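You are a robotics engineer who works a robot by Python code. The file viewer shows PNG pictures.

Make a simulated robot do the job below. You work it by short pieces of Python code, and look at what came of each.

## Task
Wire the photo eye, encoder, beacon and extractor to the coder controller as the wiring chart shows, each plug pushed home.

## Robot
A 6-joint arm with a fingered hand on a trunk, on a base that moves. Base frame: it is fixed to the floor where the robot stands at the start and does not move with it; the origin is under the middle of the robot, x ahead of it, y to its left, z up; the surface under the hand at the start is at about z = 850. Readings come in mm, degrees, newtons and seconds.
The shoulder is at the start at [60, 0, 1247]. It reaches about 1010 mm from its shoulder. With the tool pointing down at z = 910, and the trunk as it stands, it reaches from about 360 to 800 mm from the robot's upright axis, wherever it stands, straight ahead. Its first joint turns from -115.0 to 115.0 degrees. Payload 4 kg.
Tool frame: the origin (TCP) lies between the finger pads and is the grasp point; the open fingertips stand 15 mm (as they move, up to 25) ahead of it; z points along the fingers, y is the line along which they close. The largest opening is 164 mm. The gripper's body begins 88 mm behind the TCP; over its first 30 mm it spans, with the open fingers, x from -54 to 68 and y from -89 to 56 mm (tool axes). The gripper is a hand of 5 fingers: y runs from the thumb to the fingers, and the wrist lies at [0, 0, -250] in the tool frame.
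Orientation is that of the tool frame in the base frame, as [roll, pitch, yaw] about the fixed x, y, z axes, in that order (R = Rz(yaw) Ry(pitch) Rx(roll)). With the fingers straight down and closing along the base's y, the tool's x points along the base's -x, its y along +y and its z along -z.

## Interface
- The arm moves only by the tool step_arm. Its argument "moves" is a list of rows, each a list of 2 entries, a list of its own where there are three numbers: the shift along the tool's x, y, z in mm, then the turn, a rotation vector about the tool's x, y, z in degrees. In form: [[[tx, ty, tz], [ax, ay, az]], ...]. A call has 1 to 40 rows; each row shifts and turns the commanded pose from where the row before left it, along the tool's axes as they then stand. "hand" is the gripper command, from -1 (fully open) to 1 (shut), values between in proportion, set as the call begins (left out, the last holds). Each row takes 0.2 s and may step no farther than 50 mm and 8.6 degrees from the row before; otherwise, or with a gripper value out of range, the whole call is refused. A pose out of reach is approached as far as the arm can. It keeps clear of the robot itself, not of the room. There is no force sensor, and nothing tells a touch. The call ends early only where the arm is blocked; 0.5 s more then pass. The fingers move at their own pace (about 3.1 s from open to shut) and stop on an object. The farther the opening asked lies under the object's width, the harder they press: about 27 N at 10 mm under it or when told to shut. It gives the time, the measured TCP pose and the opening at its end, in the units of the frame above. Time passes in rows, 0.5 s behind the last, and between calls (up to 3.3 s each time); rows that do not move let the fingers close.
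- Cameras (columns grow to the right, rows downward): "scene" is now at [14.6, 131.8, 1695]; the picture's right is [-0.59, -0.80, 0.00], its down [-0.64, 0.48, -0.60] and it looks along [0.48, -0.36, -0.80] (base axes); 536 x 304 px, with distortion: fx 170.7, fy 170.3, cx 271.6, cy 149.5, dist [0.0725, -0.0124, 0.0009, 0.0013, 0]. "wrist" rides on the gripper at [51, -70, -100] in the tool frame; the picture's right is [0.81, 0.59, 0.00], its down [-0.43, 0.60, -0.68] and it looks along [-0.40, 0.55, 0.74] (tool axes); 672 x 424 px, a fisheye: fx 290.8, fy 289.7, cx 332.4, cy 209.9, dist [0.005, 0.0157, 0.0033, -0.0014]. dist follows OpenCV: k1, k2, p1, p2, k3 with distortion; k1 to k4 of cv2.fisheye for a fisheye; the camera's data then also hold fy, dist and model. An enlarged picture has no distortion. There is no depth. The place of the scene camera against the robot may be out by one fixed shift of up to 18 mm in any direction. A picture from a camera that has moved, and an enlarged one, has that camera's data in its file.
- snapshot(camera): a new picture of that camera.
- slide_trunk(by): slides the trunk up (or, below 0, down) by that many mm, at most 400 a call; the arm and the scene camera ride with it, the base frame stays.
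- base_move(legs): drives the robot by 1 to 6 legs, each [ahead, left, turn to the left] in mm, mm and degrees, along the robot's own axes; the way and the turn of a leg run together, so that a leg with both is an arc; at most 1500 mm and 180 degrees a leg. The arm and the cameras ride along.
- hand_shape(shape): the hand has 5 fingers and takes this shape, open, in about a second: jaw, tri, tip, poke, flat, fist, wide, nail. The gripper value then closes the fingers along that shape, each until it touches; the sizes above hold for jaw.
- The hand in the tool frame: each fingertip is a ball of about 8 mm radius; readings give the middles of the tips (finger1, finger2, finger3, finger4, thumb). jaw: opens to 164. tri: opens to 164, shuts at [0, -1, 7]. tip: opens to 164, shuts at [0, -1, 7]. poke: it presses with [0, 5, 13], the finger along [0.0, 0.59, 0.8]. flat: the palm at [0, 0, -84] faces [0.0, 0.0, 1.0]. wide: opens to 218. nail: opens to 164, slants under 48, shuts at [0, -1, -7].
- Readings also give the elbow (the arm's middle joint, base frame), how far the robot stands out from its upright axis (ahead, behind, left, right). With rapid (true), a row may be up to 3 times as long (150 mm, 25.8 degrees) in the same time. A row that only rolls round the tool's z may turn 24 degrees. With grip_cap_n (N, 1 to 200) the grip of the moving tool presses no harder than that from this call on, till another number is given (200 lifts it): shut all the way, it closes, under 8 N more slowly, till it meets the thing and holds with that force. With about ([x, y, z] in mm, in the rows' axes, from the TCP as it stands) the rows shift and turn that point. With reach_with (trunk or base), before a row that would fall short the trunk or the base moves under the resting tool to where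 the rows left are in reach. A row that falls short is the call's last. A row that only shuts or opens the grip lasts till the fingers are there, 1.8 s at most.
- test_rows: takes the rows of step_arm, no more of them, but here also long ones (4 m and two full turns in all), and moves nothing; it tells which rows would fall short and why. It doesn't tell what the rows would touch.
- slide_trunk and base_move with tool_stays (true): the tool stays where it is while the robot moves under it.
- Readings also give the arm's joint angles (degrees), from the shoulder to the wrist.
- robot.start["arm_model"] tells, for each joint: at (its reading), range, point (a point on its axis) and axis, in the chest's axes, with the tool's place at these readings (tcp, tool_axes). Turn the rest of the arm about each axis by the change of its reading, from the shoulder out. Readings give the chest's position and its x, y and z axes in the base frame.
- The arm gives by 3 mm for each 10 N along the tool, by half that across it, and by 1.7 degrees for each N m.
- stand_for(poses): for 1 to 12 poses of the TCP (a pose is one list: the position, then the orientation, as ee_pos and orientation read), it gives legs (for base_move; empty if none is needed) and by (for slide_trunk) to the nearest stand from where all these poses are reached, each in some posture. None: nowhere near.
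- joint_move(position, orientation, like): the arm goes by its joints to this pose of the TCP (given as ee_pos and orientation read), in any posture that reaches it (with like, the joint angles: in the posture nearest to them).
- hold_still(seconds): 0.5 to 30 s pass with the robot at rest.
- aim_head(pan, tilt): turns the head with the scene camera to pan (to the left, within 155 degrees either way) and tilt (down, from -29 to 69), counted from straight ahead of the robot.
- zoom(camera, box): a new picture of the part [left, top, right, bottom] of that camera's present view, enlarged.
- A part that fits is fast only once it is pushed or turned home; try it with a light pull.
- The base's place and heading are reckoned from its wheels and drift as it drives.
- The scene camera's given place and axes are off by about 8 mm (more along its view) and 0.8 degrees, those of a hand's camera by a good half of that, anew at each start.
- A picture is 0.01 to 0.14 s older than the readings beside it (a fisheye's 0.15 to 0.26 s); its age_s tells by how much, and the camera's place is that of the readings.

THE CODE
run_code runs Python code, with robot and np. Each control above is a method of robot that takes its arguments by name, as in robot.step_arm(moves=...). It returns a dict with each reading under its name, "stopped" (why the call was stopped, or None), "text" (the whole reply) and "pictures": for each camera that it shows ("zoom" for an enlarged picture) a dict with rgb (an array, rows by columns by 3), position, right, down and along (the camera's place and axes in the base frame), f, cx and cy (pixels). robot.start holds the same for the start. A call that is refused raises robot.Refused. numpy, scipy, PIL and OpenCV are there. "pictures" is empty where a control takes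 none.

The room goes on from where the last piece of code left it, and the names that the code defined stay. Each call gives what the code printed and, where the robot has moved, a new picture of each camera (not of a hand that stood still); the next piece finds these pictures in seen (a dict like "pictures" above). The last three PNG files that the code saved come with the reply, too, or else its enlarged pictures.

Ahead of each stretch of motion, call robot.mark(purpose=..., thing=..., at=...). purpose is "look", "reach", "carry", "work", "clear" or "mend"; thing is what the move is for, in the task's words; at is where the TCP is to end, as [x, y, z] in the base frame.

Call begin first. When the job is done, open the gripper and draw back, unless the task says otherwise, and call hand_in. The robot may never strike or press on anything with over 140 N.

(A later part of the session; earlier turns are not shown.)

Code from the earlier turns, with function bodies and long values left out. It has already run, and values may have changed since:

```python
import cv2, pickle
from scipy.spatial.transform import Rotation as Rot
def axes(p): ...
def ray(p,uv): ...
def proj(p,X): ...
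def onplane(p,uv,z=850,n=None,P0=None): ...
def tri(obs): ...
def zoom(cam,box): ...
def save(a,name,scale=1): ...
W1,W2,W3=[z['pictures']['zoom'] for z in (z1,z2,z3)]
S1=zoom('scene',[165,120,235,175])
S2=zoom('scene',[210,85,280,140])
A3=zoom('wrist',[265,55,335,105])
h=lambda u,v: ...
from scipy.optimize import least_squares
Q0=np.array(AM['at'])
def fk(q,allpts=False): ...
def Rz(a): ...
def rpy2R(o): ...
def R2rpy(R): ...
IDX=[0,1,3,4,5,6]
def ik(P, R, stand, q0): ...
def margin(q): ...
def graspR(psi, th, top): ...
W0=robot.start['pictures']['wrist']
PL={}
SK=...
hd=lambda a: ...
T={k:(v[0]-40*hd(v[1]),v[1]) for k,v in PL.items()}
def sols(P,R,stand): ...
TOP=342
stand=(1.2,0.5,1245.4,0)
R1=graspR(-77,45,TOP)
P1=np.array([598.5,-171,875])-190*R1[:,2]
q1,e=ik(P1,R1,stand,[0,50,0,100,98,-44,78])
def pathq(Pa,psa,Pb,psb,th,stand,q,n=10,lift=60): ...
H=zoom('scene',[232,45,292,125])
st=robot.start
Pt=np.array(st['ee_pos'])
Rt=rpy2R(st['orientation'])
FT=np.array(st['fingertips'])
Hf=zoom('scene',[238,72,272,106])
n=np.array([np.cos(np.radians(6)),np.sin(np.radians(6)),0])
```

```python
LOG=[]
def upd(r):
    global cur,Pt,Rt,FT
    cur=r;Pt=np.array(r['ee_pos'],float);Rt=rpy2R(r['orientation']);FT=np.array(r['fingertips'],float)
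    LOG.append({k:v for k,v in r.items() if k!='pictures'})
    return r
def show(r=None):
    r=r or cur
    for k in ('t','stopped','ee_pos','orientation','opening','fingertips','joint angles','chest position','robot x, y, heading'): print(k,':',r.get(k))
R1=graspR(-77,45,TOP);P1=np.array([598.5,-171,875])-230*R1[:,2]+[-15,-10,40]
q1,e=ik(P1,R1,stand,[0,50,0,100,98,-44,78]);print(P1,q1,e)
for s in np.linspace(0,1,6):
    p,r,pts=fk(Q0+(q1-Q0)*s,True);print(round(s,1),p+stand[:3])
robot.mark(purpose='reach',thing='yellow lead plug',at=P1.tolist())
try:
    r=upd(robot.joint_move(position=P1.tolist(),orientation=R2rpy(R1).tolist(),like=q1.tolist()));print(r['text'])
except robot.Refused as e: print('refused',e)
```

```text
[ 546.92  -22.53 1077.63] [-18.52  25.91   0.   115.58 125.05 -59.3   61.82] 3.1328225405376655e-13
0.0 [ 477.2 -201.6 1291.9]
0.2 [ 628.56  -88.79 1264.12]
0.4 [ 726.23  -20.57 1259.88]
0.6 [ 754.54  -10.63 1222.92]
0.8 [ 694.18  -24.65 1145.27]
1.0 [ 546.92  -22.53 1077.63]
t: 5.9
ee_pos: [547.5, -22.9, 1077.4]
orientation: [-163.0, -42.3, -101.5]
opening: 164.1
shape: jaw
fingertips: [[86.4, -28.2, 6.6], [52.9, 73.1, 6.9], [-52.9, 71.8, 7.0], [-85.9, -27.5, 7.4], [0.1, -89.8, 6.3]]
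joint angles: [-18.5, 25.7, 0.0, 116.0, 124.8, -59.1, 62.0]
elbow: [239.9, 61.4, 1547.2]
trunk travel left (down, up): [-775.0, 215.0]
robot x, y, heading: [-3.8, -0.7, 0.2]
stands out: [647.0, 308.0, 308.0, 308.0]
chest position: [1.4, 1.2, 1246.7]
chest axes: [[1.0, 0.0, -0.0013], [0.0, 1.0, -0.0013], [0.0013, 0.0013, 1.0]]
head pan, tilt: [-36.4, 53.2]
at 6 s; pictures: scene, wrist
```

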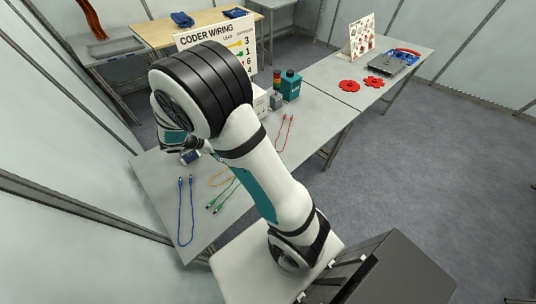

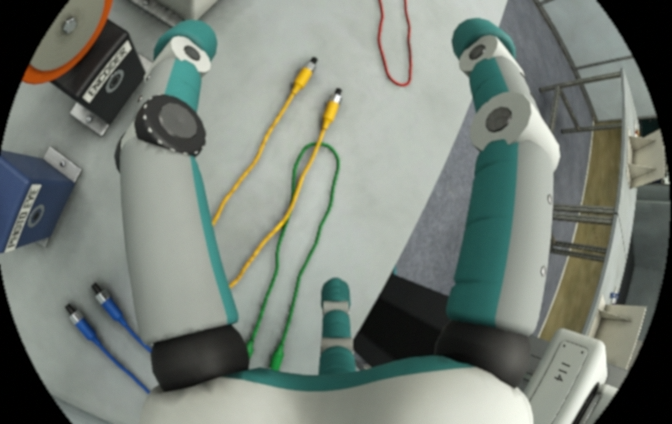

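```python
def zw(box):
    p=zoom('wrist',box);p['Pt']=Pt.copy();p['Rt']=Rt.copy();return p
def zc(X,half):
    # enlarged wrist picture round a 3D point
    u,v=proj(wview(),X)[0];return zw([u-half,v-half,u+half,v+half])
CAMP=np.array([51,-70,-100.])
R0t=rpy2R(robot.start['orientation']);P0t=np.array(robot.start['ee_pos'])
CAMR=R0t.T@axes(W0);CAMP=R0t.T@(W0['position']-P0t);print(CAMP,CAMR)
def wview():
    p={k:W0[k] for k in ('f','fy','cx','cy','dist','model')};A=Rt@CAMR
    p.update(position=Pt+Rt@CAMP,right=A[:,0],down=A[:,1],along=A[:,2]);return p
for p in (W0,W1,W2,W3,A3): p['Pt']=P0t;p['Rt']=R0t
print(seen['wrist']['position'],wview()['position'],seen['wrist']['along'],wview()['along'])
B1=zw([275,45,365,135]);B2=zw([0,20,170,260]);B3=zoom('scene',[255,60,315,115]);B4=zw([50,270,140,360])
save(B1,'b1.png',1.5);save(B2,'b2.png',1.5);save(B3,'b3.png',2)
```

```text
[  50.92  -68.11 -100.6 ] [[ 0.81 -0.43 -0.4 ]
 [ 0.59  0.59  0.55]
 [-0.   -0.68  0.74]]
[ 591.4   10.4 1196.9] [ 590.58    9.65 1197.55] [-0.36 -0.22 -0.91] [-0.36 -0.22 -0.91]
at 6 s; pictures: b1.png, b2.png, b3.png
```

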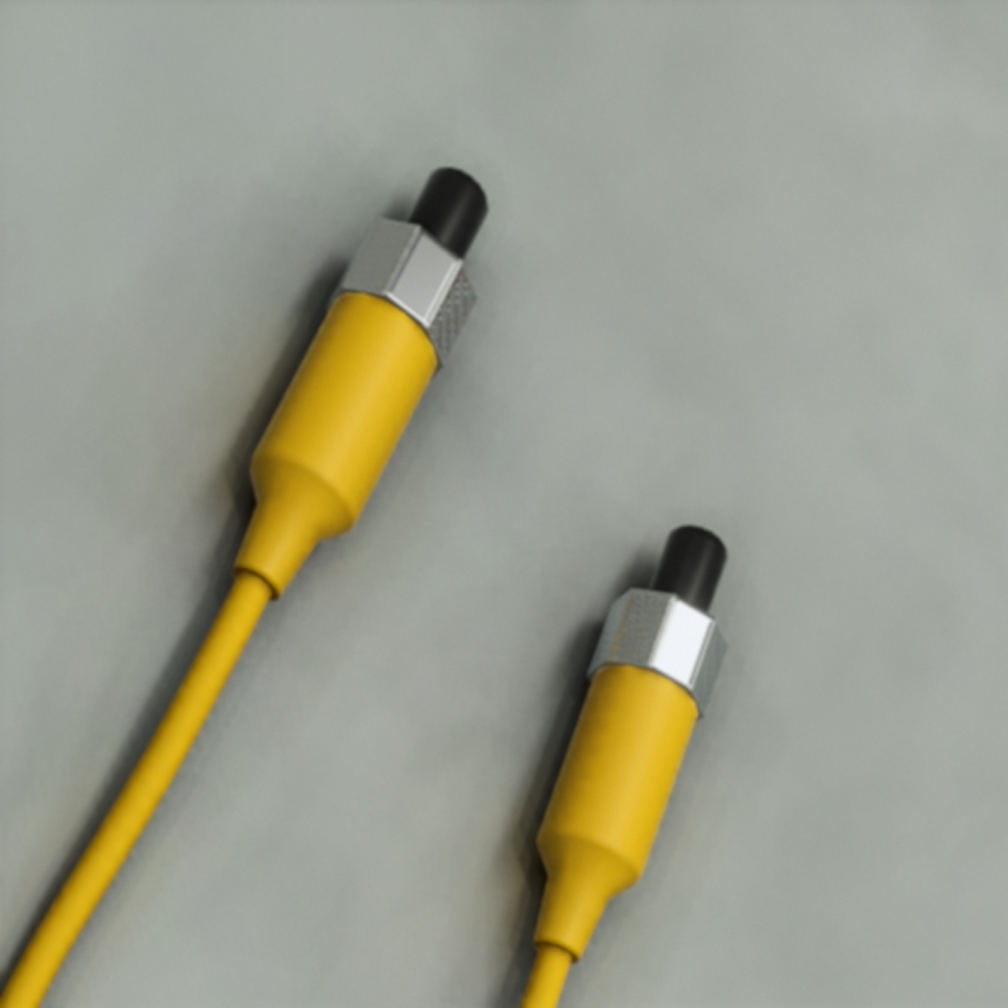

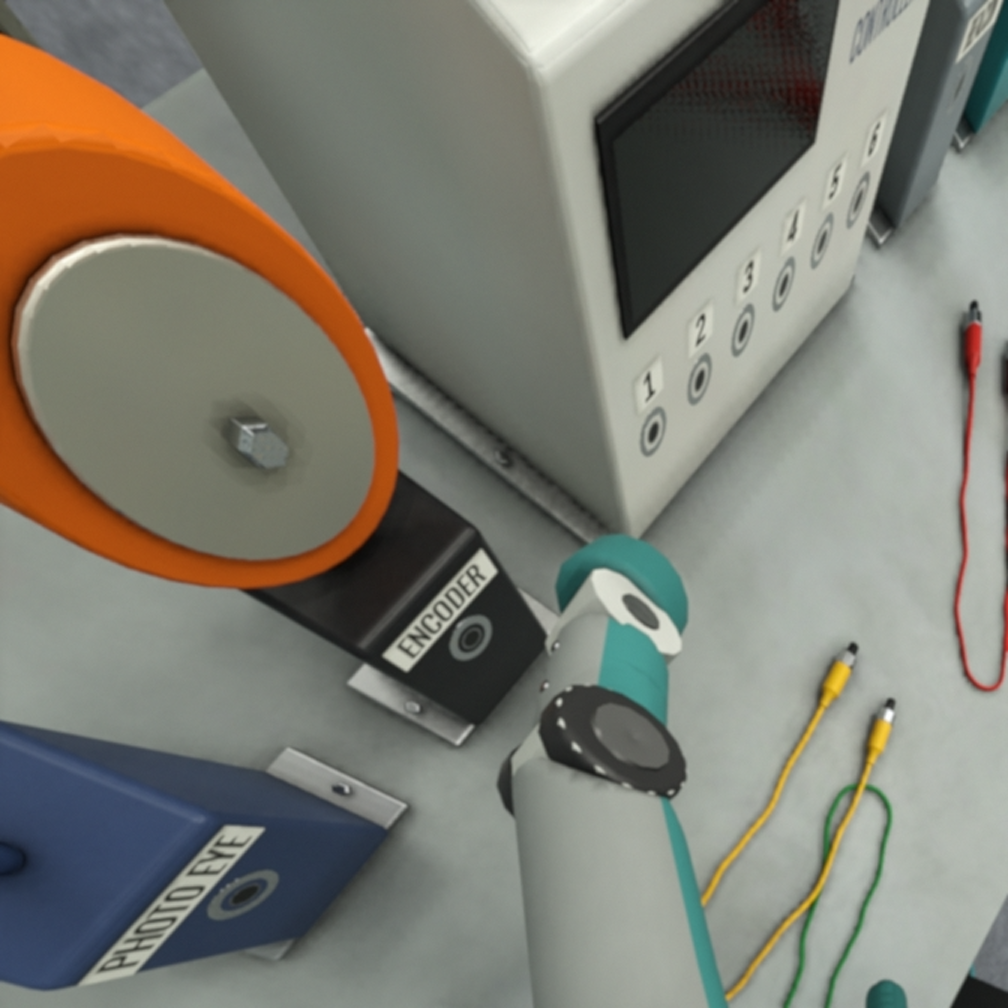

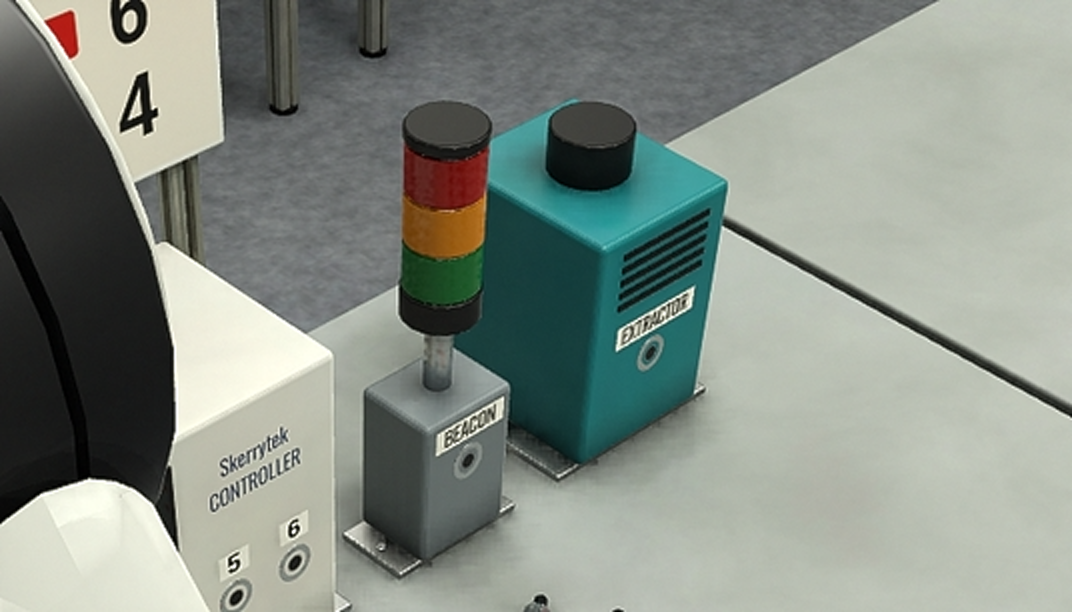

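```python
from scipy.ndimage import map_coordinates, gaussian_filter, gaussian_filter1d
CAMP=np.array([51,-70,-100.])
def toolpose(p):
    # tool pose as implied by the camera data of an un-aimed wrist picture
    R=axes(p)@CAMR.T;return p['position']-R@CAMP,R
print(toolpose(seen['wrist'])[0],Pt,R2rpy(toolpose(seen['wrist'])[1]),cur['orientation'])
def sample(p,uv,ch=None):
    im=p['rgb'].astype(float)
    if ch is None: im=im.mean(2)
    else: im=im@np.array(ch,float)
    sh=uv.shape[:-1];uv=uv.reshape(-1,2)
    return map_coordinates(gaussian_filter(im,0.7),[uv[:,1],uv[:,0]],order=1,mode='nearest').reshape(sh)
def rect(p,C,psi=6,half=20,n=240):
    e1=-np.cross([0,0,1.],hd(psi));e2=np.array([0,0,-1.])
    g=np.linspace(-half,half,n);U,V=np.meshgrid(g,g)
    uv=proj(p,(np.array(C)+U[...,None]*e1+V[...,None]*e2).reshape(-1,3)).reshape(n,n,2).astype(np.float32)
    return cv2.remap(p['rgb'],uv[...,0],uv[...,1],cv2.INTER_CUBIC)
k=lambda u,v,s=1.5:((u+.5)/s-.5,(v+.5)/s-.5)
G={}
for nm,a,b in [('eye',(W3,(442,385)),(243,895)),('enc',(W3,(321,297)),(470,637)),('c1',(W3,(162,181)),(653,431)),('c2',(W3,(106,140)),(699,378)),('c6',(W1,(413,507)),(857,199))]:
    G[nm],res=tri([a,(B2,k(*b))]);print(nm,G[nm],res)
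for nm,a,b in [('y1 tail',(522,790),(257,582)),('y2 tail',(887,562),(557,950)),('y1 tip',(149,477),(457,187)),('y2 tip',(489,274),(696,545))]:
    print(nm,*tri([(A3,k(*a)),(B1,k(*b))]))
Z2={}
for nm in ('eye','enc'):
    Z2[nm]=zc(G[nm],25)
save(np.hstack([rect(Z2[n],G[n],n=400) for n in Z2]),'r.png')
```

```text
[ 546.37  -21.63 1076.72] [ 547.5  -22.9 1077.4] [-163.06  -42.26 -101.39] [-163.0, -42.3, -101.5]
eye [721.81 143.69 908.42] [0.98 0.98]
enc [738.52  -9.31 914.52] [0.41 0.41]
c1 [ 756.41 -162.66  918.11] [0.32 0.32]
c2 [ 762.05 -207.7   918.75] [0.14 0.14]
c6 [ 787.19 -390.41  918.2 ] [0.89 0.89]
y1 tail [ 593.78 -149.8   857.64] [0.51 0.51]
y2 tail [ 533.76 -143.96  858.07] [0.45 0.45]
y1 tip [ 607.92 -210.53  856.56] [0.17 0.17]
y2 tip [ 554.59 -202.23  856.69] [0.45 0.45]
at 6 s; pictures: r.png
```

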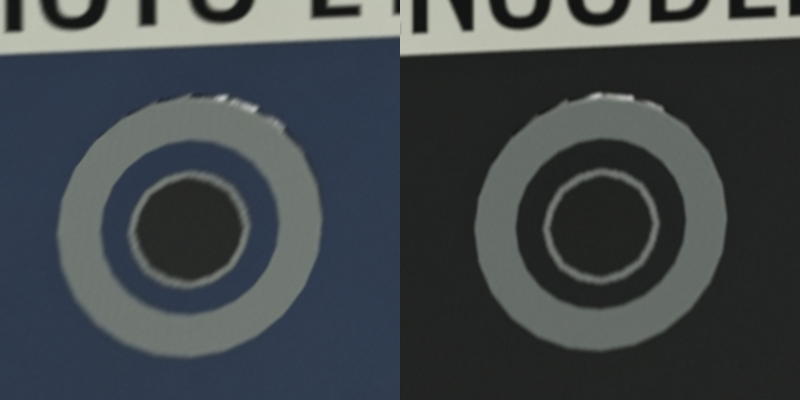

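```python
from scipy.spatial.transform import Slerp
from scipy.interpolate import PchipInterpolator, CubicSpline
Pc=P1.copy();Rc=R1.copy()
def hv(o): return float(np.clip(1-o/82.,-1,1))
def rows_for(way,v=32,w=6.5,nmin=1,ease=True):
    # smooth path from the commanded pose through the (P,R) list
    Ps=np.array([Pc]+[np.array(a[0],float) for a in way]);Rs=Rot.from_matrix([Rc]+[a[1] for a in way])
    d=np.array([max(np.linalg.norm(Ps[i+1]-Ps[i])/v,np.degrees((Rs[i].inv()*Rs[i+1]).magnitude())/w,1e-3) for i in range(len(way))])
    s=np.r_[0,np.cumsum(d)];fP=PchipInterpolator(s,Ps) if len(way)>1 else (lambda x:Ps[0]+np.outer(x/s[-1],Ps[1]-Ps[0]));fR=Slerp(s,Rs)
    n=max(nmin,int(np.ceil(s[-1]+(2 if ease and s[-1]>1.5 else 0))))
    while True:
        wts=np.ones(n)
        if ease and n>=5: wts[0]=wts[-1]=0.35;wts[1]=wts[-2]=0.75
        x=np.clip(np.cumsum(wts)/wts.sum()*s[-1],0,s[-1]);PP=fP(x);RR=fR(x).as_matrix()
        p,r=Pc,Rc;rows=[]
        for a,b in zip(PP,RR):
            rows.append([(r.T@(a-p)).tolist(),np.degrees(Rot.from_matrix(r.T@b).as_rotvec()).tolist()]);p,r=a,b
        if max(np.linalg.norm(a[0]) for a in rows)<48 and max(np.linalg.norm(a[1]) for a in rows)<8.3: return rows,PP,RR
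        n+=1
def go(way,opening=None,wait=0,cap=None,**kw):
    global Pc,Rc
    rows,PP,RR=rows_for(way,**kw);rows=rows+[[[0,0,0],[0,0,0]]]*wait
    for i in range(0,len(rows),40):
        a={}
        if opening is not None: a['hand']=hv(opening)
        if cap is not None: a['grip_cap_n']=cap
        r=upd(robot.step_arm(moves=rows[i:i+40],**a))
        if r['stopped']:
            print('STOPPED',r['stopped']);Pc,Rc=Pt.copy(),Rt.copy();return r
    Pc,Rc=np.array(PP[-1]),RR[-1]
    print('rows',len(rows),'t',r['t'],'err',Pt-Pc,np.degrees(Rot.from_matrix(Rt@Rc.T).as_rotvec()),'open',r['opening'],'q',r['joint angles'])
    return r
UT=np.array([np.cos(np.radians(TOP)),np.sin(np.radians(TOP)),0]);VT=np.cross([0,0,1.],UT)
UVZ=np.c_[UT,VT,[0,0,1.]]   # u: toward the top finger, v: to the right, z: along the fingers
def tcp_for(pinch,R,r=27.2): return np.array(pinch)-R@(-0.809*r*UT+[0,0,7.])
tip=np.array([607.9,-210.5,857.5]);tail=np.array([593.8,-149.8,857.5]);d=(tip-tail)/np.linalg.norm(tip-tail);psi=np.degrees(np.arctan2(d[1],d[0]))
Rg=graspR(psi,45,TOP);Pg=tcp_for(tip-42*d,Rg);Pa=Pg-60*Rg[:,2]+[0,0,15]
print(psi,Pg,Pa)
robot.mark(purpose='reach',thing='yellow lead plug',at=Pa.tolist())
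r=go([(Pa,Rg)],opening=52,nmin=12);print(FT@UVZ)
```

```text
-76.92268548415868 [ 600.8  -179.92  878.01] [ 591.2  -138.6   935.44]
rows 12 t 8.7 err [-2.1   1.1  -0.94] [-0.01  0.13 -0.11] open 52.0 q [-4.0, 46.4, 0.0, 108.6, 105.7, -46.6, 73.0]
[[ 33.31   0.73   6.  ]
 [ 10.45  31.58   5.8 ]
 [-27.59  18.9    6.3 ]
 [-27.38 -19.94   6.6 ]
 [ 11.11 -32.25   7.3 ]]
at 9 s; pictures: scene, wrist
```

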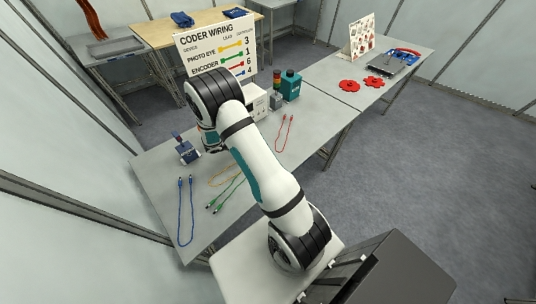

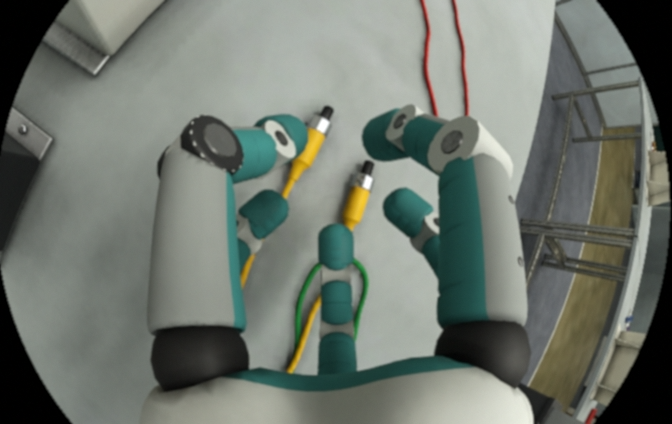

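```python
print(toolpose(seen['wrist'])[0]-Pc)
C1=zw([180,80,340,260]);C2=zw([330,80,520,260]);C3=zw([275,95,385,235])
save(C1,'c1.png',1.5);save(C2,'c2.png',1.5);save(C3,'c3.png',1.5)
w=seen['wrist'];tp,tR=toolpose(w)
print(proj(w,FT@tR.T+tp))
for p in (C1,C2,C3): print(proj(p,FT@tR.T+tp)*1.5)
```

```text
[-2.01  1.11 -2.51]
[[380.25 144.51]
 [395.55 209.08]
 [330.62 239.72]
 [268.28 208.67]
 [285.51 140.2 ]]
[[1152.15  417.6 ]
 [1224.15  736.25]
 [ 908.38  884.11]
 [ 604.85  734.23]
 [ 686.02  395.65]]
[[ 218.77  439.96]
 [ 282.43  721.71]
 [   3.22  852.45]
 [-265.17  719.93]
 [-193.4   420.55]]
[[ 853.87  378.37]
 [ 955.64  828.8 ]
 [ 509.28 1037.8 ]
 [  80.22  825.95]
 [ 194.96  347.33]]
at 9 s; pictures: c1.png, c2.png, c3.png
```

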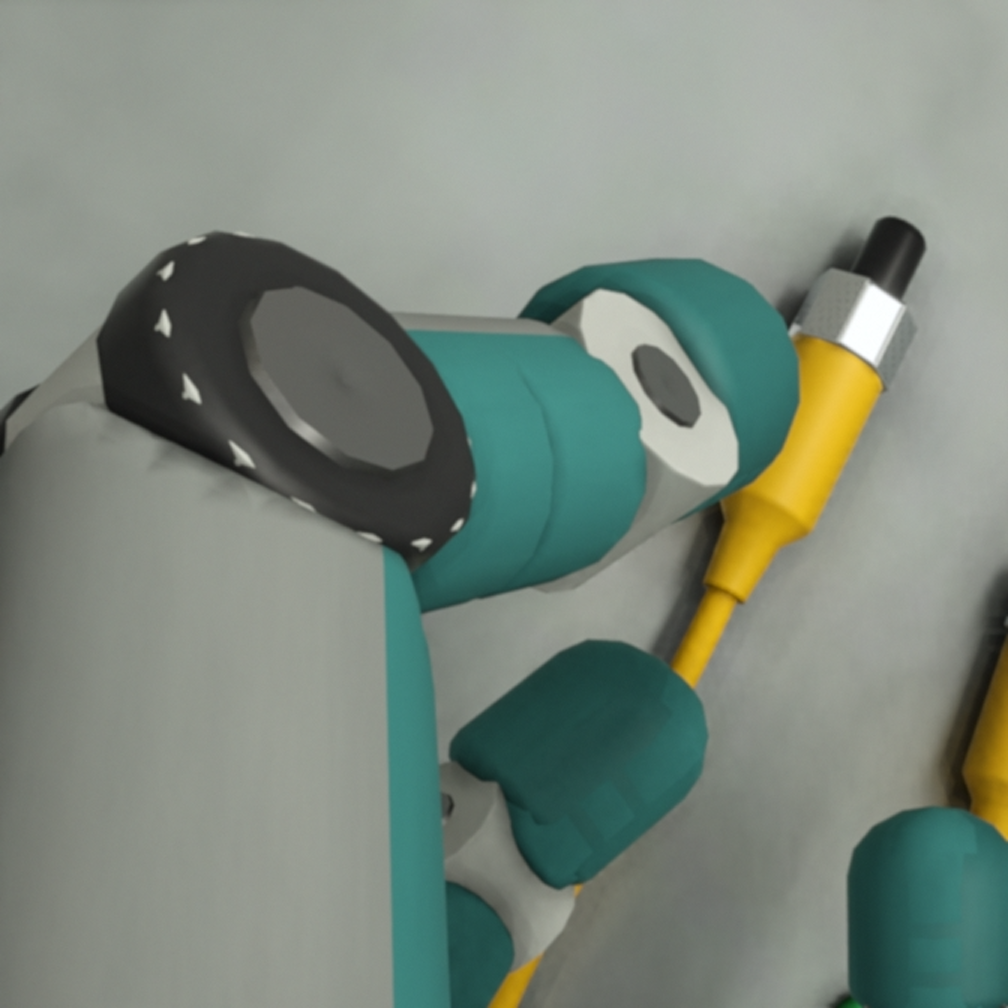

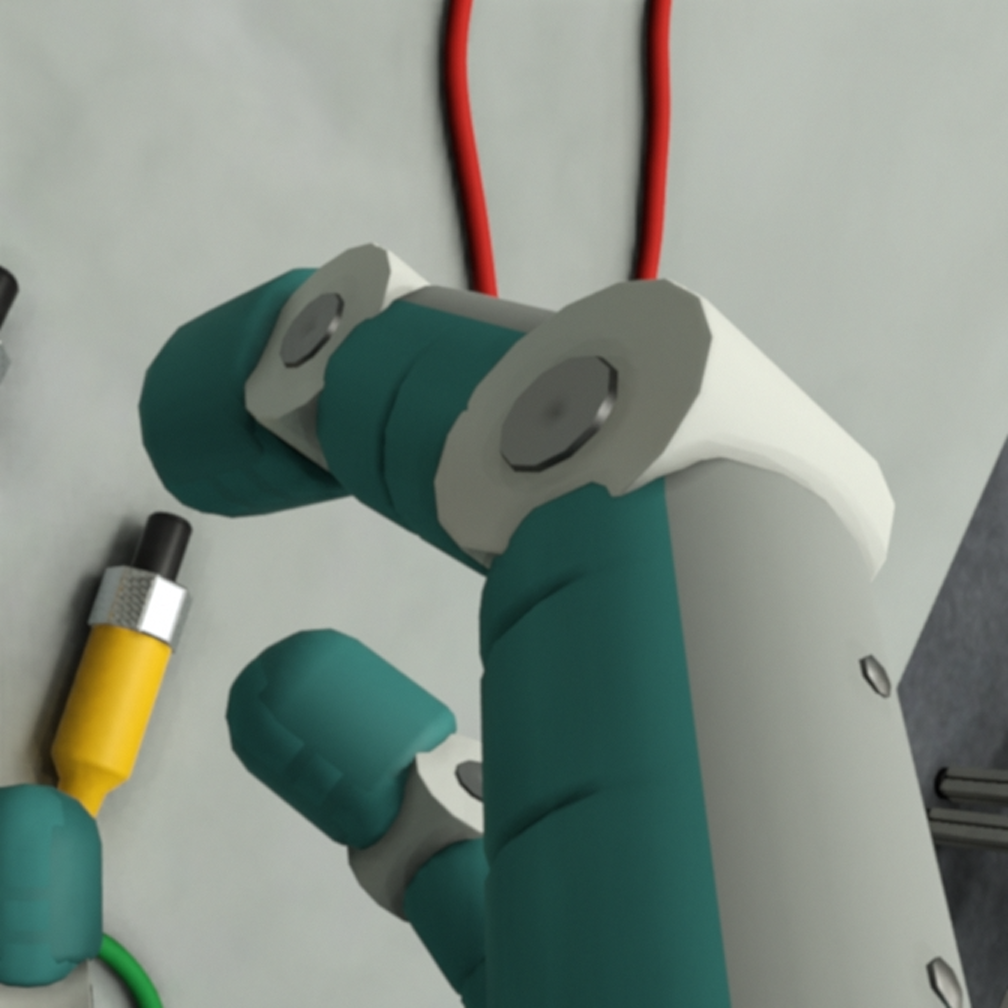

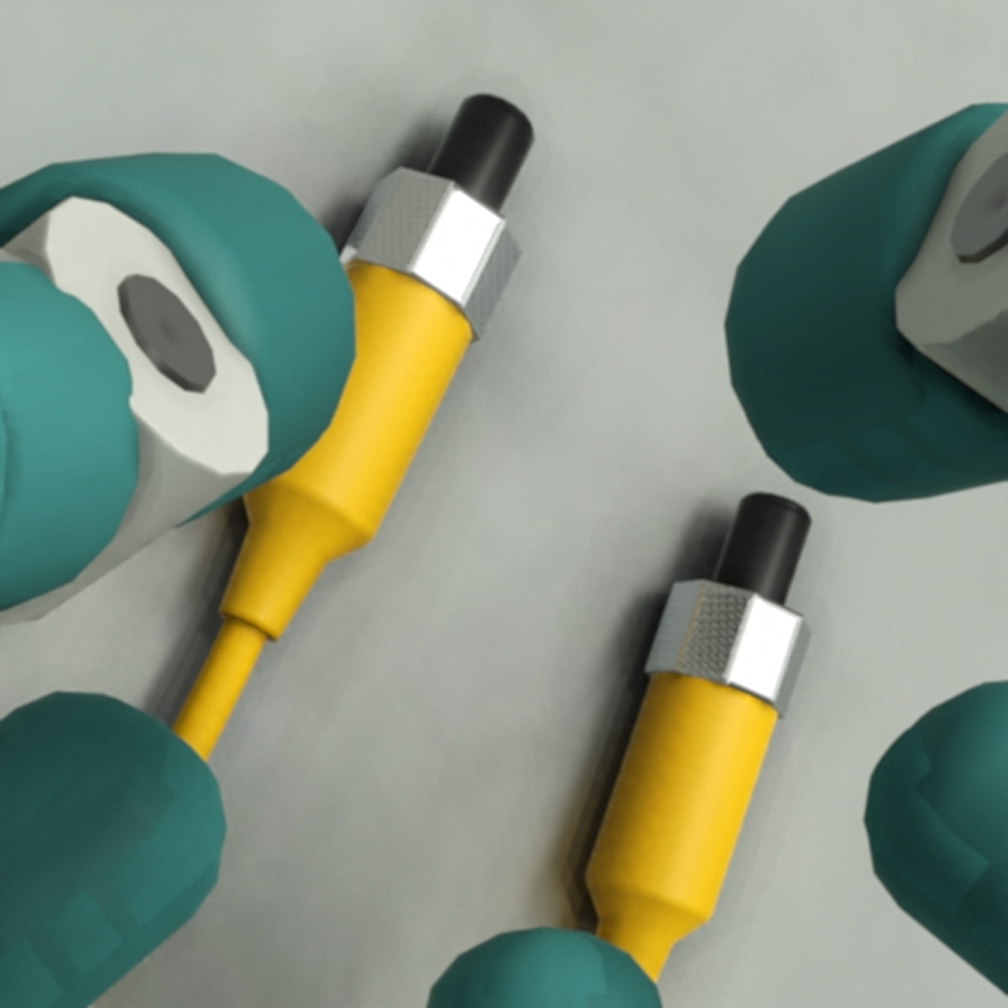

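```python
def raytool(p,uv,tp,tR):
    o,d=ray(p,uv);return tR.T@(o-tp),tR.T@d
def onfinger(p,uv,ang,off,tp,tR):
    o,d=raytool(p,uv,tp,tR);a=hd(ang);n=np.cross([0,0,1.],a)
    X=o+d*((off-o@n)/(d@n));return np.array([X@a,X[2]])
tp0,tR0=toolpose(W0)
for wdt in (8,9.5,11):
    print('w',wdt,'f1 mid',onfinger(C2,k(556,412),342,-wdt-1,tp,tR),'dist',onfinger(C2,k(311,329),342,-wdt,tp,tR),'| th mid',onfinger(C1,k(342,378),270,wdt+2,tp,tR),'dist',onfinger(C1,k(666,384),270,wdt,tp,tR))
    print('   open f1 mid',onfinger(W0,(498,118),342,-wdt-1,tp0,tR0),'dist',onfinger(W0,(478,51),342,-wdt,tp0,tR0),'| th',onfinger(W0,(177,123),270,wdt+2,tp0,tR0),onfinger(W0,(191,53),270,wdt,tp0,tR0))
print('f3 open by scene:')
Hs=dict(Hf);o,d=ray(Hf,k(365,575,2.5));X=np.array(robot.start['fingertips'][2])@R0t.T+P0t
sh=(X-o)-d*((X-o)@d);print(sh);Hs['position']=Hf['position']+sh
for uv,w_ in [((427,324),-10),((377,499),-9),((585,45),0)]: print(onfinger(Hs,k(*uv,2.5),126,w_,P0t,R0t))
```

```text
w 8 f1 mid [ 61.33 -41.21] dist [ 50.17 -10.38] | th mid [ 60.09 -39.52] dist [41.29 -9.58]
   open f1 mid [ 73.43 -46.8 ] dist [ 85.13 -15.65] | th [ 70.82 -46.49] [ 83.83 -13.83]
w 9.5 f1 mid [ 61.65 -43.32] dist [ 50.87 -13.52] | th mid [ 60.46 -41.73] dist [ 42.29 -12.73]
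   open f1 mid [ 73.32 -48.71] dist [ 84.6 -18.6] | th [ 70.79 -48.44] [ 83.34 -16.84]
w 11 f1 mid [ 61.97 -45.43] dist [ 51.57 -16.66] | th mid [ 60.82 -43.94] dist [ 43.29 -15.88]
   open f1 mid [ 73.2  -50.62] dist [ 84.08 -21.56] | th [ 70.76 -50.4 ] [ 82.86 -19.84]
f3 open by scene:
[ -6.15 -22.05   5.06]
[ 70.74 -47.89]
[ 83.24 -14.94]
[ 42.53 -88.58]
at 9 s; pictures: none, as the robot has not moved
```

```python
DIM=dict(rb=8.0,rn=4.4,s1=24.0,s2=49.0,st=62.5,rt=3.4,rtip=3.9)
COL=dict(y=(.5,.5,-1),g=(-1,1,0),r=(1,-.5,-.5),b=(-1,0,1))
def unit(v): v=np.array(v,float);return v/np.linalg.norm(v)
def plug_samples():
    S=[]
    for sg in (-1,1):
        for s in np.linspace(26.5,46.5,11): S.append(('body',sg,s))
        for s in np.linspace(1.5,7.5,6): S.append(('nose',sg,s))
    for a in np.linspace(-65,65,11): S.append(('nut',0,a))
    for a in np.linspace(-55,55,7): S.append(('tip',0,a))
    return S
def plug_pts(o,tip,a,D,S):
    # a: unit vector from tail to tip; gives model points and outward helper points
    X=[];Y=[]
    w=(o-tip)-a*((o-tip)@a);L=np.linalg.norm(w);e1=w/L;e2=np.cross(a,e1)
    for kind,sg,x in S:
        if kind in('body','nose'):
            r=D['rb'] if kind=='body' else D['rn'];c=r/L;m=c*e1+sg*np.sqrt(1-c*c)*e2
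            P=tip-a*x+r*m;X.append(P);Y.append(P+.5*m)
        else:
            m=np.cos(np.radians(x))*e1+np.sin(np.radians(x))*e2
            if kind=='nut': P=tip-a*D['s1']+D['rb']*m
            else:
                if (o-tip)@a>0: m=-np.cos(np.radians(x))*e1+np.sin(np.radians(x))*e2
                P=tip-a*.3+(D['rn']-.3)*m
            X.append(P);Y.append(P+.5*a)
    return np.array(X),np.array(Y)
def plug_edges(p,tip,a,col,rng=1.5,D=None,minc=(25,18)):
    D=D or DIM;S=plug_samples();o=np.array(p['position'],float)
    X,Y=plug_pts(o,tip,a,D,S);u=proj(p,X);nn=proj(p,Y)-u;nn/=np.linalg.norm(nn,axis=1)[:,None]
    sc=p['f']/((tip-o)@p['along']);t=np.arange(-rng*sc,rng*sc,.25)
    uv=u[:,None]+t[None,:,None]*nn[:,None];Ic=sample(p,uv,COL[col]);Ig=sample(p,uv)
    out=[];hgt,wid=p['rgb'].shape[:2]
    for i,s in enumerate(S):
        if not(3<u[i,0]<wid-3 and 3<u[i,1]<hgt-3): continue
        I=-Ic[i] if s[0] in('body','nut') else Ig[i]
        g=gaussian_filter1d(I,4,order=1,mode='nearest');j=int(np.argmax(g))
        if j<3 or j>len(t)-4: continue
        lo,hi=I[max(j-14,0)],I[min(j+14,len(t)-1)]
        if hi-lo<(minc[0] if s[0] in('body','nut') else minc[1]): continue
        jj=slice(max(j-8,0),j+9);ww=np.clip(g[jj]-.5*g[j],0,None);tj=(t[jj]*ww).sum()/ww.sum()
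        out.append((s,u[i]+tj*nn[i],nn[i]))
    return out
def plug_res(p,E,tip,a,D=None):
    D=D or DIM;o=np.array(p['position'],float)
    X,_=plug_pts(o,tip,a,D,[e[0] for e in E]);u=proj(p,X);sc=p['f']/((tip-o)@p['along'])
    return ((u-np.array([e[1] for e in E]))*np.array([e[2] for e in E])).sum(1)/sc
def dirv(az,el): return np.array([np.cos(np.radians(el))*np.cos(np.radians(az)),np.cos(np.radians(el))*np.sin(np.radians(az)),np.sin(np.radians(el))])
def azel(a): return np.degrees(np.arctan2(a[1],a[0])),np.degrees(np.arcsin(a[2]))
def fit_plug(p,tip,a,col,z=None,prior=None,keep=None):
    x=np.r_[tip,azel(a)]
    for rng in (2.5,1.5,.8):
        E=plug_edges(p,x[:3],dirv(*x[3:]),col,rng)
        if keep: E=[e for e in E if keep(e)]
        def f(x):
            r=plug_res(p,E,x[:3],dirv(*x[3:]))/.06
            if z is not None: r=np.r_[r,(x[2]-z)*10,x[4]*10]
            if prior: r=np.r_[r,prior(x[:3],dirv(*x[3:]))]
            return r
        s=least_squares(f,x,loss='cauchy',f_scale=2);x=s.x
    r=plug_res(p,E,x[:3],dirv(*x[3:]));E=[e for e,q in zip(E,r) if abs(q)<.3]
    return x[:3],dirv(*x[3:]),E,np.std(r[abs(r)<.3])
def draw_plug(p,tip,a,E=(),scale=1.5,img=None):
    im=cv2.resize(p['rgb'],None,fx=scale,fy=scale,interpolation=cv2.INTER_CUBIC) if img is None else img
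    X,_=plug_pts(np.array(p['position'],float),tip,a,DIM,plug_samples());q=lambda u:tuple(int(round(c)) for c in (np.array(u)+.5)*scale-.5)
    for u in proj(p,X): cv2.circle(im,q(u),2,(255,0,255),-1)
    for e in E: cv2.circle(im,q(e[1]),4,(0,255,255),1)
    for u in proj(p,[tip,tip-a*DIM['s2'],tip-a*DIM['st']]): cv2.drawMarker(im,q(u),(255,0,0),0,12,1)
    return im
YO={}
ims=[]
for nm,t0,t1 in [('y1',[607.9,-210.5,857],[593.8,-149.8,857]),('y2',[554.6,-202.2,857],[533.8,-144,857])]:
    for vn,p,uv in [('A',A3,dict(y1=(149,477),y2=(489,274))),('B',B1,dict(y1=(457,187),y2=(696,545))),('C',C3,dict(y1=(497,120),y2=(776,515)))]:
        a0=unit(np.array(t0)-t1);tt=onplane(p,k(*uv[nm]),857)
        t_,a_,E,sd=fit_plug(p,tt,a0,'y',z=857);YO[nm,vn]=(p,E,t_,a_);print(nm,vn,t_,azel(a_),len(E),round(sd,3))
im=draw_plug(C3,*YO['y1','C'][2:],YO['y1','C'][1]);save(draw_plug(C3,*YO['y2','C'][2:],YO['y2','C'][1],img=im),'f.png')
```

```text
y1 A [ 608.36 -211.25  856.99] (np.float64(-76.55942140657685), np.float64(0.19816973484076242)) 38 0.087
y1 B [ 607.26 -210.39  856.94] (np.float64(-77.86640053966516), np.float64(-0.17189123070889345)) 35 0.129
y1 C [ 608.27 -210.55  856.93] (np.float64(-78.21971118195312), np.float64(-0.9288532258389649)) 34 0.113
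y2 A [ 555.39 -203.27  856.99] (np.float64(-69.62118721059701), np.float64(0.1055250432404738)) 40 0.094
y2 B [ 552.32 -214.39  838.83] (np.float64(-69.02525914045168), np.float64(4.232165533540039)) 52 0.084
y2 C [ 552.   -208.32  847.26] (np.float64(-67.05244673087886), np.float64(6.462864788443702)) 48 0.095
at 9 s; pictures: f.png
```

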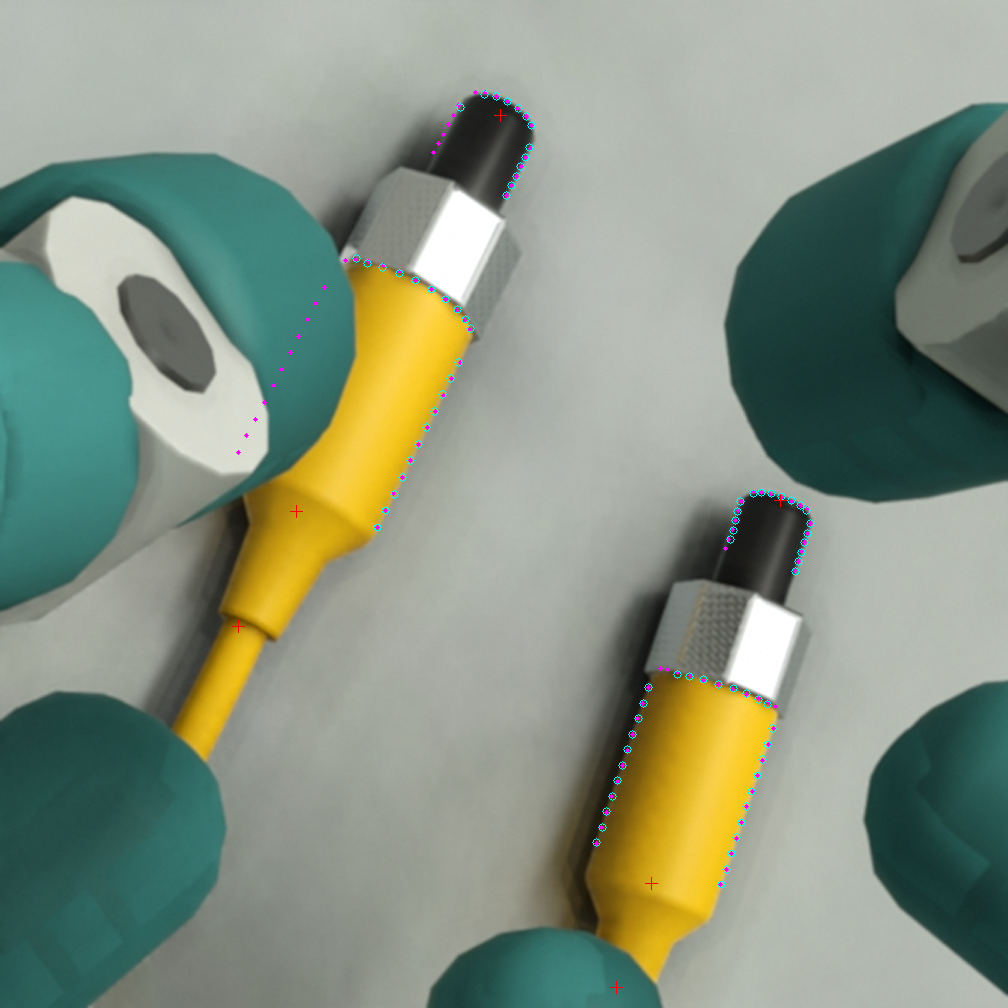

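```python
for w_,r_ in [(W0,robot.start),(B1,LOG[0]),(C3,LOG[1])]:
    R_=rpy2R(r_['orientation']);print(R_.T@(w_['position']-np.array(r_['ee_pos'])),np.degrees(Rot.from_matrix(R_.T@axes(w_)@CAMR.T).as_rotvec()))
for i in range(3):
    s_=robot.snapshot(camera='wrist');print(s_['pictures']['wrist']['position'],s_.get('ee_pos'))
_sample0=sample
def sample(p,uv,ch=None):
    key='_f'+str(ch)
    if key not in p:
        im=gaussian_filter(p['rgb'].astype(float),(.8,.8,0))
        p[key]=im.mean(2) if ch is None else 110*(im@np.array(ch,float))/(im.mean(2)+25)
    sh=uv.shape[:-1];uv=uv.reshape(-1,2)
    return map_coordinates(p[key],[uv[:,1],uv[:,0]],order=1,mode='nearest').reshape(sh)
# widths along the plug
for key in [('y2','A'),('y2','B'),('y2','C'),('y1','A'),('y1','B')]:
    p=YO[key][0];uv=proj(p,YO[key][2])[0];tt=onplane(p,uv,857);a0=hd(-69.8 if key[0]=='y2' else -77)
    o=p['position'];w=(o-tt)-a0*((o-tt)@a0);e2=unit(np.cross(a0,w));ws=[]
    for s in (3,5,7,27,32,37,42,47,55,60,70):
        t=np.arange(-12,12,.02);X=tt-a0*s+t[:,None]*e2;I=-sample(p,proj(p,X)) if s<10 else sample(p,proj(p,X),COL['y'])
        g=gaussian_filter1d(I,6,order=1);ws.append(t[np.argmin(g)]-t[np.argmax(g)])
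    print(key,np.array(ws))
```

```text
[  50.92  -68.11 -100.6 ] [-0.  0. -0.]
[  49.82  -68.77 -100.52] [ 0.01 -0.06 -0.07]
[ 49.5  -69.67 -99.14] [ 0.12  0.13 -0.16]
[ 634.2 -105.  1053. ] None
[ 634.2 -105.  1053. ] None
[ 634.2 -105.  1053. ] None
('y2', 'A') [ 8.58  8.56  8.46 15.12 15.08 15.04 15.06 15.02  8.26  7.1   4.52]
('y2', 'B') [ 8.54  8.46  8.3  15.42 15.32 14.86 14.78 14.78  8.02  7.    4.52]
('y2', 'C') [ 8.42  8.28  8.24 15.18 15.18 14.58 14.56 14.52  3.96  5.62 -9.68]
('y1', 'A') [ 8.48  8.44  8.44 15.12 15.   15.04 14.9  14.96  8.34  7.14  4.66]
('y1', 'B') [ 8.48  8.48  8.32 15.36 14.74 14.7  14.72 14.74  8.62  7.14  4.6 ]
at 9 s; pictures: none, as the robot has not moved
```

```python
DIM.update(rb=7.5,rn=4.22,s1=23.5)
def meanpose(p_unaimed,r):
    tp,tR=toolpose(p_unaimed);R_=rpy2R(r['orientation'])
    return (tp+np.array(r['ee_pos']))/2,Rot.from_matrix([tR,R_]).mean().as_matrix(),tp,tR
VIEW={'A':meanpose(W0,robot.start),'B':meanpose(B1,LOG[0]),'C':meanpose(C3,LOG[1])}
def recam(p,view,cal,dp=np.zeros(6)):
    # the picture's camera, re-placed by the mean tool pose and the mount correction
    mp,mR,tp,tR=view;q=dict(p)
    R=Rot.from_rotvec(np.radians(dp[3:])).as_matrix()@mR
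    A=R@Rot.from_rotvec(np.radians(cal[3:])).as_matrix()@tR.T@axes(p)
    q.update(position=mp+dp[:3]+R@(CAMP+cal[:3]),right=A[:,0],down=A[:,1],along=A[:,2]);return q
for nm,t0,t1 in [('y1',[607.9,-210.5,857],[593.8,-149.8,857]),('y2',[554.6,-202.2,857],[533.8,-144,857])]:
    for vn,p,uv in [('A',A3,dict(y1=(149,477),y2=(489,274))),('B',B1,dict(y1=(457,187),y2=(696,545))),('C',C3,dict(y1=(497,120),y2=(776,515)))]:
        a0=unit(np.array(t0)-t1);tt=onplane(p,k(*uv[nm]),857)
        t_,a_,E,sd=fit_plug(p,tt,a0,'y',z=857);YO[nm,vn]=(p,E,t_,a_);print(nm,vn,t_,np.array(azel(a_)),len(E),round(sd,3))
PTS={'eye':[('A',W3,(442,385),.7),('B',Z2['eye'],proj(Z2['eye'],G['eye']+np.array([0,0,-2.65])-np.cross([0,0,1.],hd(6))*(-1.05))[0],2)],
 'enc':[('A',W3,(321,297),.7),('B',Z2['enc'],proj(Z2['enc'],G['enc']+np.array([0,0,-2.5])-np.cross([0,0,1.],hd(6))*(.1))[0],2)],
 'c1':[('A',W3,(162,181),.7),('B',B2,k(653,431),.5)],'c2':[('A',W3,(106,140),.7),('B',B2,k(699,378),.5)],'c6':[('A',W1,(413,507),.7),('B',B2,k(857,199),.5)],
 't1':[('A',A3,k(522,790),1.5),('B',B1,k(257,582),1.5),('C',C3,k(249,622),2)],'t2':[('A',A3,k(887,562),1.5),('B',B1,k(557,950),1.5)]}
TIPS=[(270,C1,k(680,378)),(198,C1,k(615,732)),(54,C2,k(312,712)),(126,C2,k(26,862)),(342,C2,k(243,412))]
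CAPS=[('C',270,1,C1,k(666,384),0),('C',342,-1,C2,k(311,329),0),('A',270,1,W0,(191,53),1),('A',342,-1,W0,(478,51),1)]
def ba():
    names=list(PTS);X0=[tri([(o[1],o[2]) for o in PTS[n]])[0] for n in names]
    x0=np.r_[np.zeros(6),np.zeros(18),np.ravel(X0),YO['y1','A'][2],-77,0,YO['y2','A'][2],-70,0,7.5,4.22,23.5,34.5,6.5,46,-12,84,-17,9]
    def f(x,pr=False):
        cal=x[:6];dp=dict(zip('ABC',x[6:24].reshape(3,6)));X=x[24:24+3*len(names)].reshape(-1,3);y=x[24+3*len(names):]
        r=[cal[:3]/4,cal[3:]/.4]+[np.r_[d[:3]/.45,d[3:]/.06] for d in dp.values()]
        for n,P in zip(names,X):
            for vn,p,uv,sg in PTS[n]: r.append((proj(recam(p,VIEW[vn],cal,dp[vn]),P)[0]-uv)/sg)
        D=dict(DIM,rb=y[10],rn=y[11],s1=y[12])
        for (nm,vn),(p,E,_,_) in YO.items():
            z=y[:5] if nm=='y1' else y[5:10];r.append(plug_res(recam(p,VIEW[vn],cal,dp[vn]),E,z[:3],dirv(*z[3:]),D)/.2)
        r.append([(y[2]-y[7])/1.,y[4]/2,y[9]/2,(y[13]-34.5)/.8,(y[14]-6.3)/1.,(y[19]-9)/1.5])
        for ang,p,uv in TIPS:
            v=VIEW['C'];P=v[0]+v[1]@(hd(ang)*y[13]+[0,0,y[14]]);r.append((proj(recam(p,v,cal),P)[0]-uv)/6)
        for vn,ang,sg,p,uv,i in CAPS:
            v=VIEW[vn];P=v[0]+v[1]@(hd(ang)*y[15+2*i]+[0,0,y[16+2*i]]+sg*y[19]*hd(ang+90));r.append((proj(recam(p,v,cal),P)[0]-uv)/(4 if i==0 else 1))
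        if pr: print(cal,dp,dict(zip(names,X)),y,sep='\n');print([np.round(np.sqrt(np.mean(np.square(a))),1).item() for a in r])
        return np.concatenate(r)
    s=least_squares(f,x0,loss='soft_l1',x_scale='jac');f(s.x,True);print('sd',np.sqrt(np.diag(np.linalg.inv(s.jac.T@s.jac)))[:6]);return s.x
xb=ba();CAL=xb[:6]
```

```text
y1 A [ 608.33 -210.75  857.01] [-77.16   0.08] 45 0.073
y1 B [ 607.19 -210.48  856.95] [-77.2    0.09] 51 0.095
y1 C [ 608.16 -210.67  857.  ] [-77.43   0.05] 40 0.078
y2 A [ 555.26 -202.77  857.04] [-70.33   0.06] 45 0.07
y2 B [ 554.24 -202.69  857.03] [-70.18   0.35] 52 0.097
y2 C [ 555.78 -202.98  857.01] [-70.56   0.12] 44 0.108
[-0.77 -1.48 -0.48 -0.29  0.12  0.34]
{'A': array([-0.32,  0.15,  0.04,  0.01,  0.03,  0.01]), 'B': array([ 0.65,  0.15, -0.62,  0.02, -0.02, -0.02]), 'C': array([-0.11, -0.37,  0.46,  0.01,  0.01,  0.03])}
{'eye': array([723.68, 141.56, 910.71]), 'enc': array([740.3 , -10.28, 914.14]), 'c1': array([ 757.9 , -164.22,  917.33]), 'c2': array([ 763.23, -209.42,  918.1 ]), 'c6': array([ 786.19, -392.33,  917.61]), 't1': array([ 595.02, -150.17,  855.79]), 't2': array([ 534.66, -143.79,  856.04])}
[ 608.36 -211.33  855.62  -77.69    0.08  555.29 -203.03  855.64  -70.81    0.28    7.51    4.24   23.75   35.66    7.16   45.16  -14.62   84.68  -16.71
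    9.03]
[0.3, 0.7, 0.4, 0.9, 0.6, 0.5, 0.2, 0.3, 0.1, 0.7, 0.3, 1.2, 0.5, 0.2, 0.0, 0.5, 0.1, 0.7, 0.2, 0.2, 0.4, 0.5, 0.4, 0.4, 0.5, 0.6, 0.7, 1.0, 0.6, 0.4, 0.5, 0.1, 2.1, 8.9, 0.7, 0.6]
sd [0.92 1.18 1.53 0.19 0.14 0.22]
at 9 s; pictures: none, as the robot has not moved
```

```python
def here():
    # mean tool pose now, from the readings and the wrist camera's data
    global VW
    w=robot.snapshot(camera='wrist')['pictures']['wrist'];VW=meanpose(w,cur);return VW[0],VW[1]
def wz(X,half):
    # calibrated enlarged wrist picture round a 3D point
    u,v=proj(recam(wview0(),VW,CAL),X)[0];p=zoom('wrist',[u-half,v-half,u+half,v+half]);q=recam(p,VW,CAL);q['raw']=p;q['view']=VW;return q
def wview0():
    p={k_:W0[k_] for k_ in ('f','fy','cx','cy','dist','model')};A=VW[3]@CAMR
    p.update(position=VW[2]+VW[3]@CAMP,right=A[:,0],down=A[:,1],along=A[:,2]);return p
mp,mR=here();err=mp-Pc
tip=np.array([608.36,-211.33,855.6]);d=hd(-77.7)
Rg=graspR(-77.7,50,TOP);Pg=tcp_for(tip-44*d+[0,0,3],Rg,r=33)
print(Pg,err)
robot.mark(purpose='reach',thing='yellow lead plug',at=Pg.tolist())
r=go([(Pg-err-12*Rg[:,2]+[0,0,14],Rg),(Pg-err,Rg)],v=14)
mp,mR=here();print(mp-Pg,FT@UVZ)
D1=wz(tip-35*d,62)
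t_,a_,E,sd=fit_plug(D1,tip,d,'y',z=855.6);print(t_,azel(a_),len(E),sd)
save(draw_plug(D1,t_,a_,E),'f.png')
F=FT@mR.T+mp;print(F,(F-t_)@np.c_[a_,np.cross([0,0,1],a_),[0,0,1]])
```

```text
[ 601.5  -179.87  883.55] [-2.05  1.11 -1.72]
rows 7 t 10.6 err [-0.85 -0.23 -1.57] [ 0.16 -0.03  0.4 ] open 52.0 q [-0.5, 56.7, 0.0, 101.9, 96.6, -48.7, 79.8]
[ 1.83 -1.36  0.16] [[ 33.31   0.73   6.  ]
 [ 10.45  31.58   5.8 ]
 [-25.75  20.02   5.9 ]
 [-26.32 -18.33   6.  ]
 [ 11.11 -32.25   7.3 ]]
[ 608.64 -209.74  858.1 ] (np.float64(-77.84822719598907), np.float64(-0.044180348857950046)) 48 0.11039481445244924
[[ 608.32 -206.83  905.29]
 [ 574.97 -199.04  887.94]
 [ 581.15 -173.8   860.22]
 [ 618.51 -165.12  859.73]
 [ 637.58 -186.6   887.5 ]] [[ -2.95   0.3   47.18]
 [-17.56 -30.67  29.84]
 [-40.92 -19.31   2.12]
 [-41.54  19.05   1.63]
 [-16.54  33.16  29.4 ]]
at 11 s; pictures: scene, wrist, f.png
```

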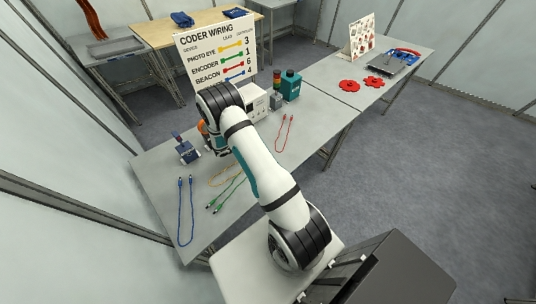

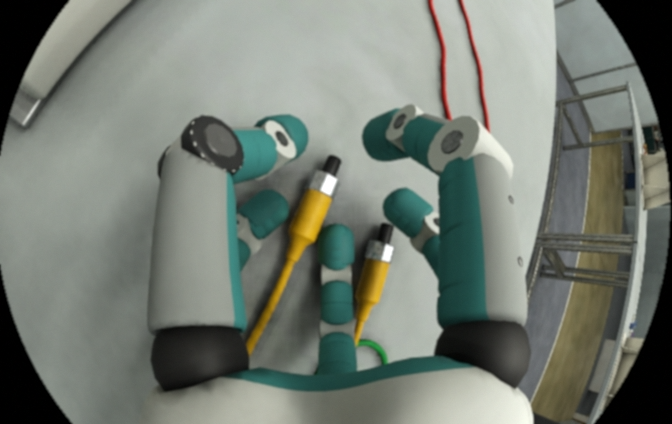

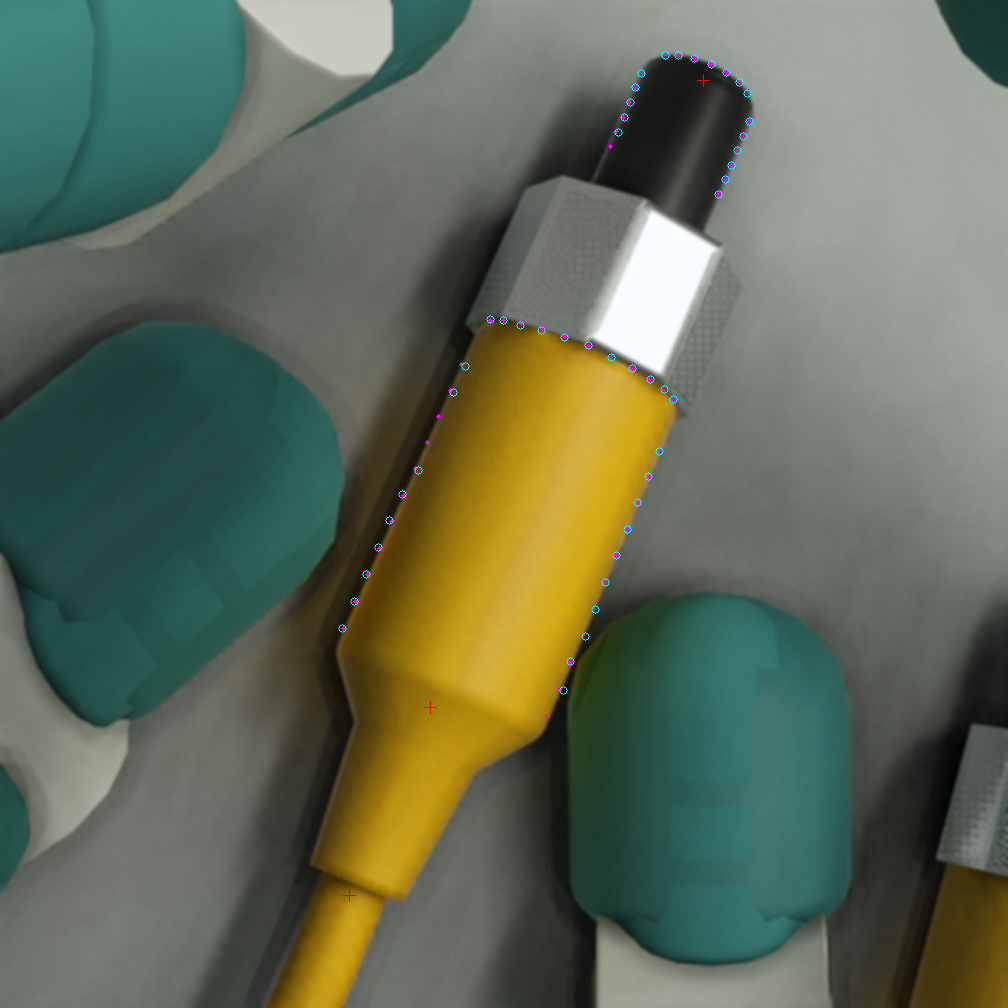

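```python
robot.mark(purpose='reach',thing='yellow lead plug',at=(Pc-4.5*d+[0,0,-4.5]).tolist())
r=go([(Pc-4.5*d+[0,0,-4.5],Rc)],opening=26,wait=3)
def state(col,tip,a,half=62,name='f.png',**kw):
    global mp,mR
    mp,mR=here();p=wz(tip-30*a,half)
    t_,a_,E,sd=fit_plug(p,tip,a,col,**kw);print('tip',t_,'azel',np.array(azel(a_)),len(E),round(sd,3))
    save(draw_plug(p,t_,a_,E),name)
    F=FT@mR.T+mp;l=unit(np.cross([0,0,1],a_));print('fingers uvz\n',FT@UVZ,'\nalong,left,up of plug\n',(F-t_)@np.c_[a_,l,np.cross(a_,l)])
    return p,t_,a_
p_,t_,a_=state('y',t_,a_)
```

```text
rows 4 t 11.9 err [-0.09  0.68 -0.87] [0.18 0.04 0.33] open 31.1 q [-1.0, 57.1, 0.0, 101.9, 96.7, -48.9, 80.4]
tip [ 604.87 -211.54  846.63] azel [-77.07  -8.09] 8 0.099
fingers uvz
 [[  7.93  -0.47  -2.8 ]
 [  3.2    9.24  -1.  ]
 [ -8.48  12.49   1.7 ]
 [ -8.17 -14.01   2.1 ]
 [  4.15 -11.48   0.  ]] 
along,left,up of plug
 [[-37.55   6.1   36.3 ]
 [-38.6   -3.6   31.32]
 [-42.53  -6.82  19.99]
 [-41.89  19.68  20.07]
 [-37.13  17.11  31.62]]
at 12 s; pictures: scene, wrist, f.png
```

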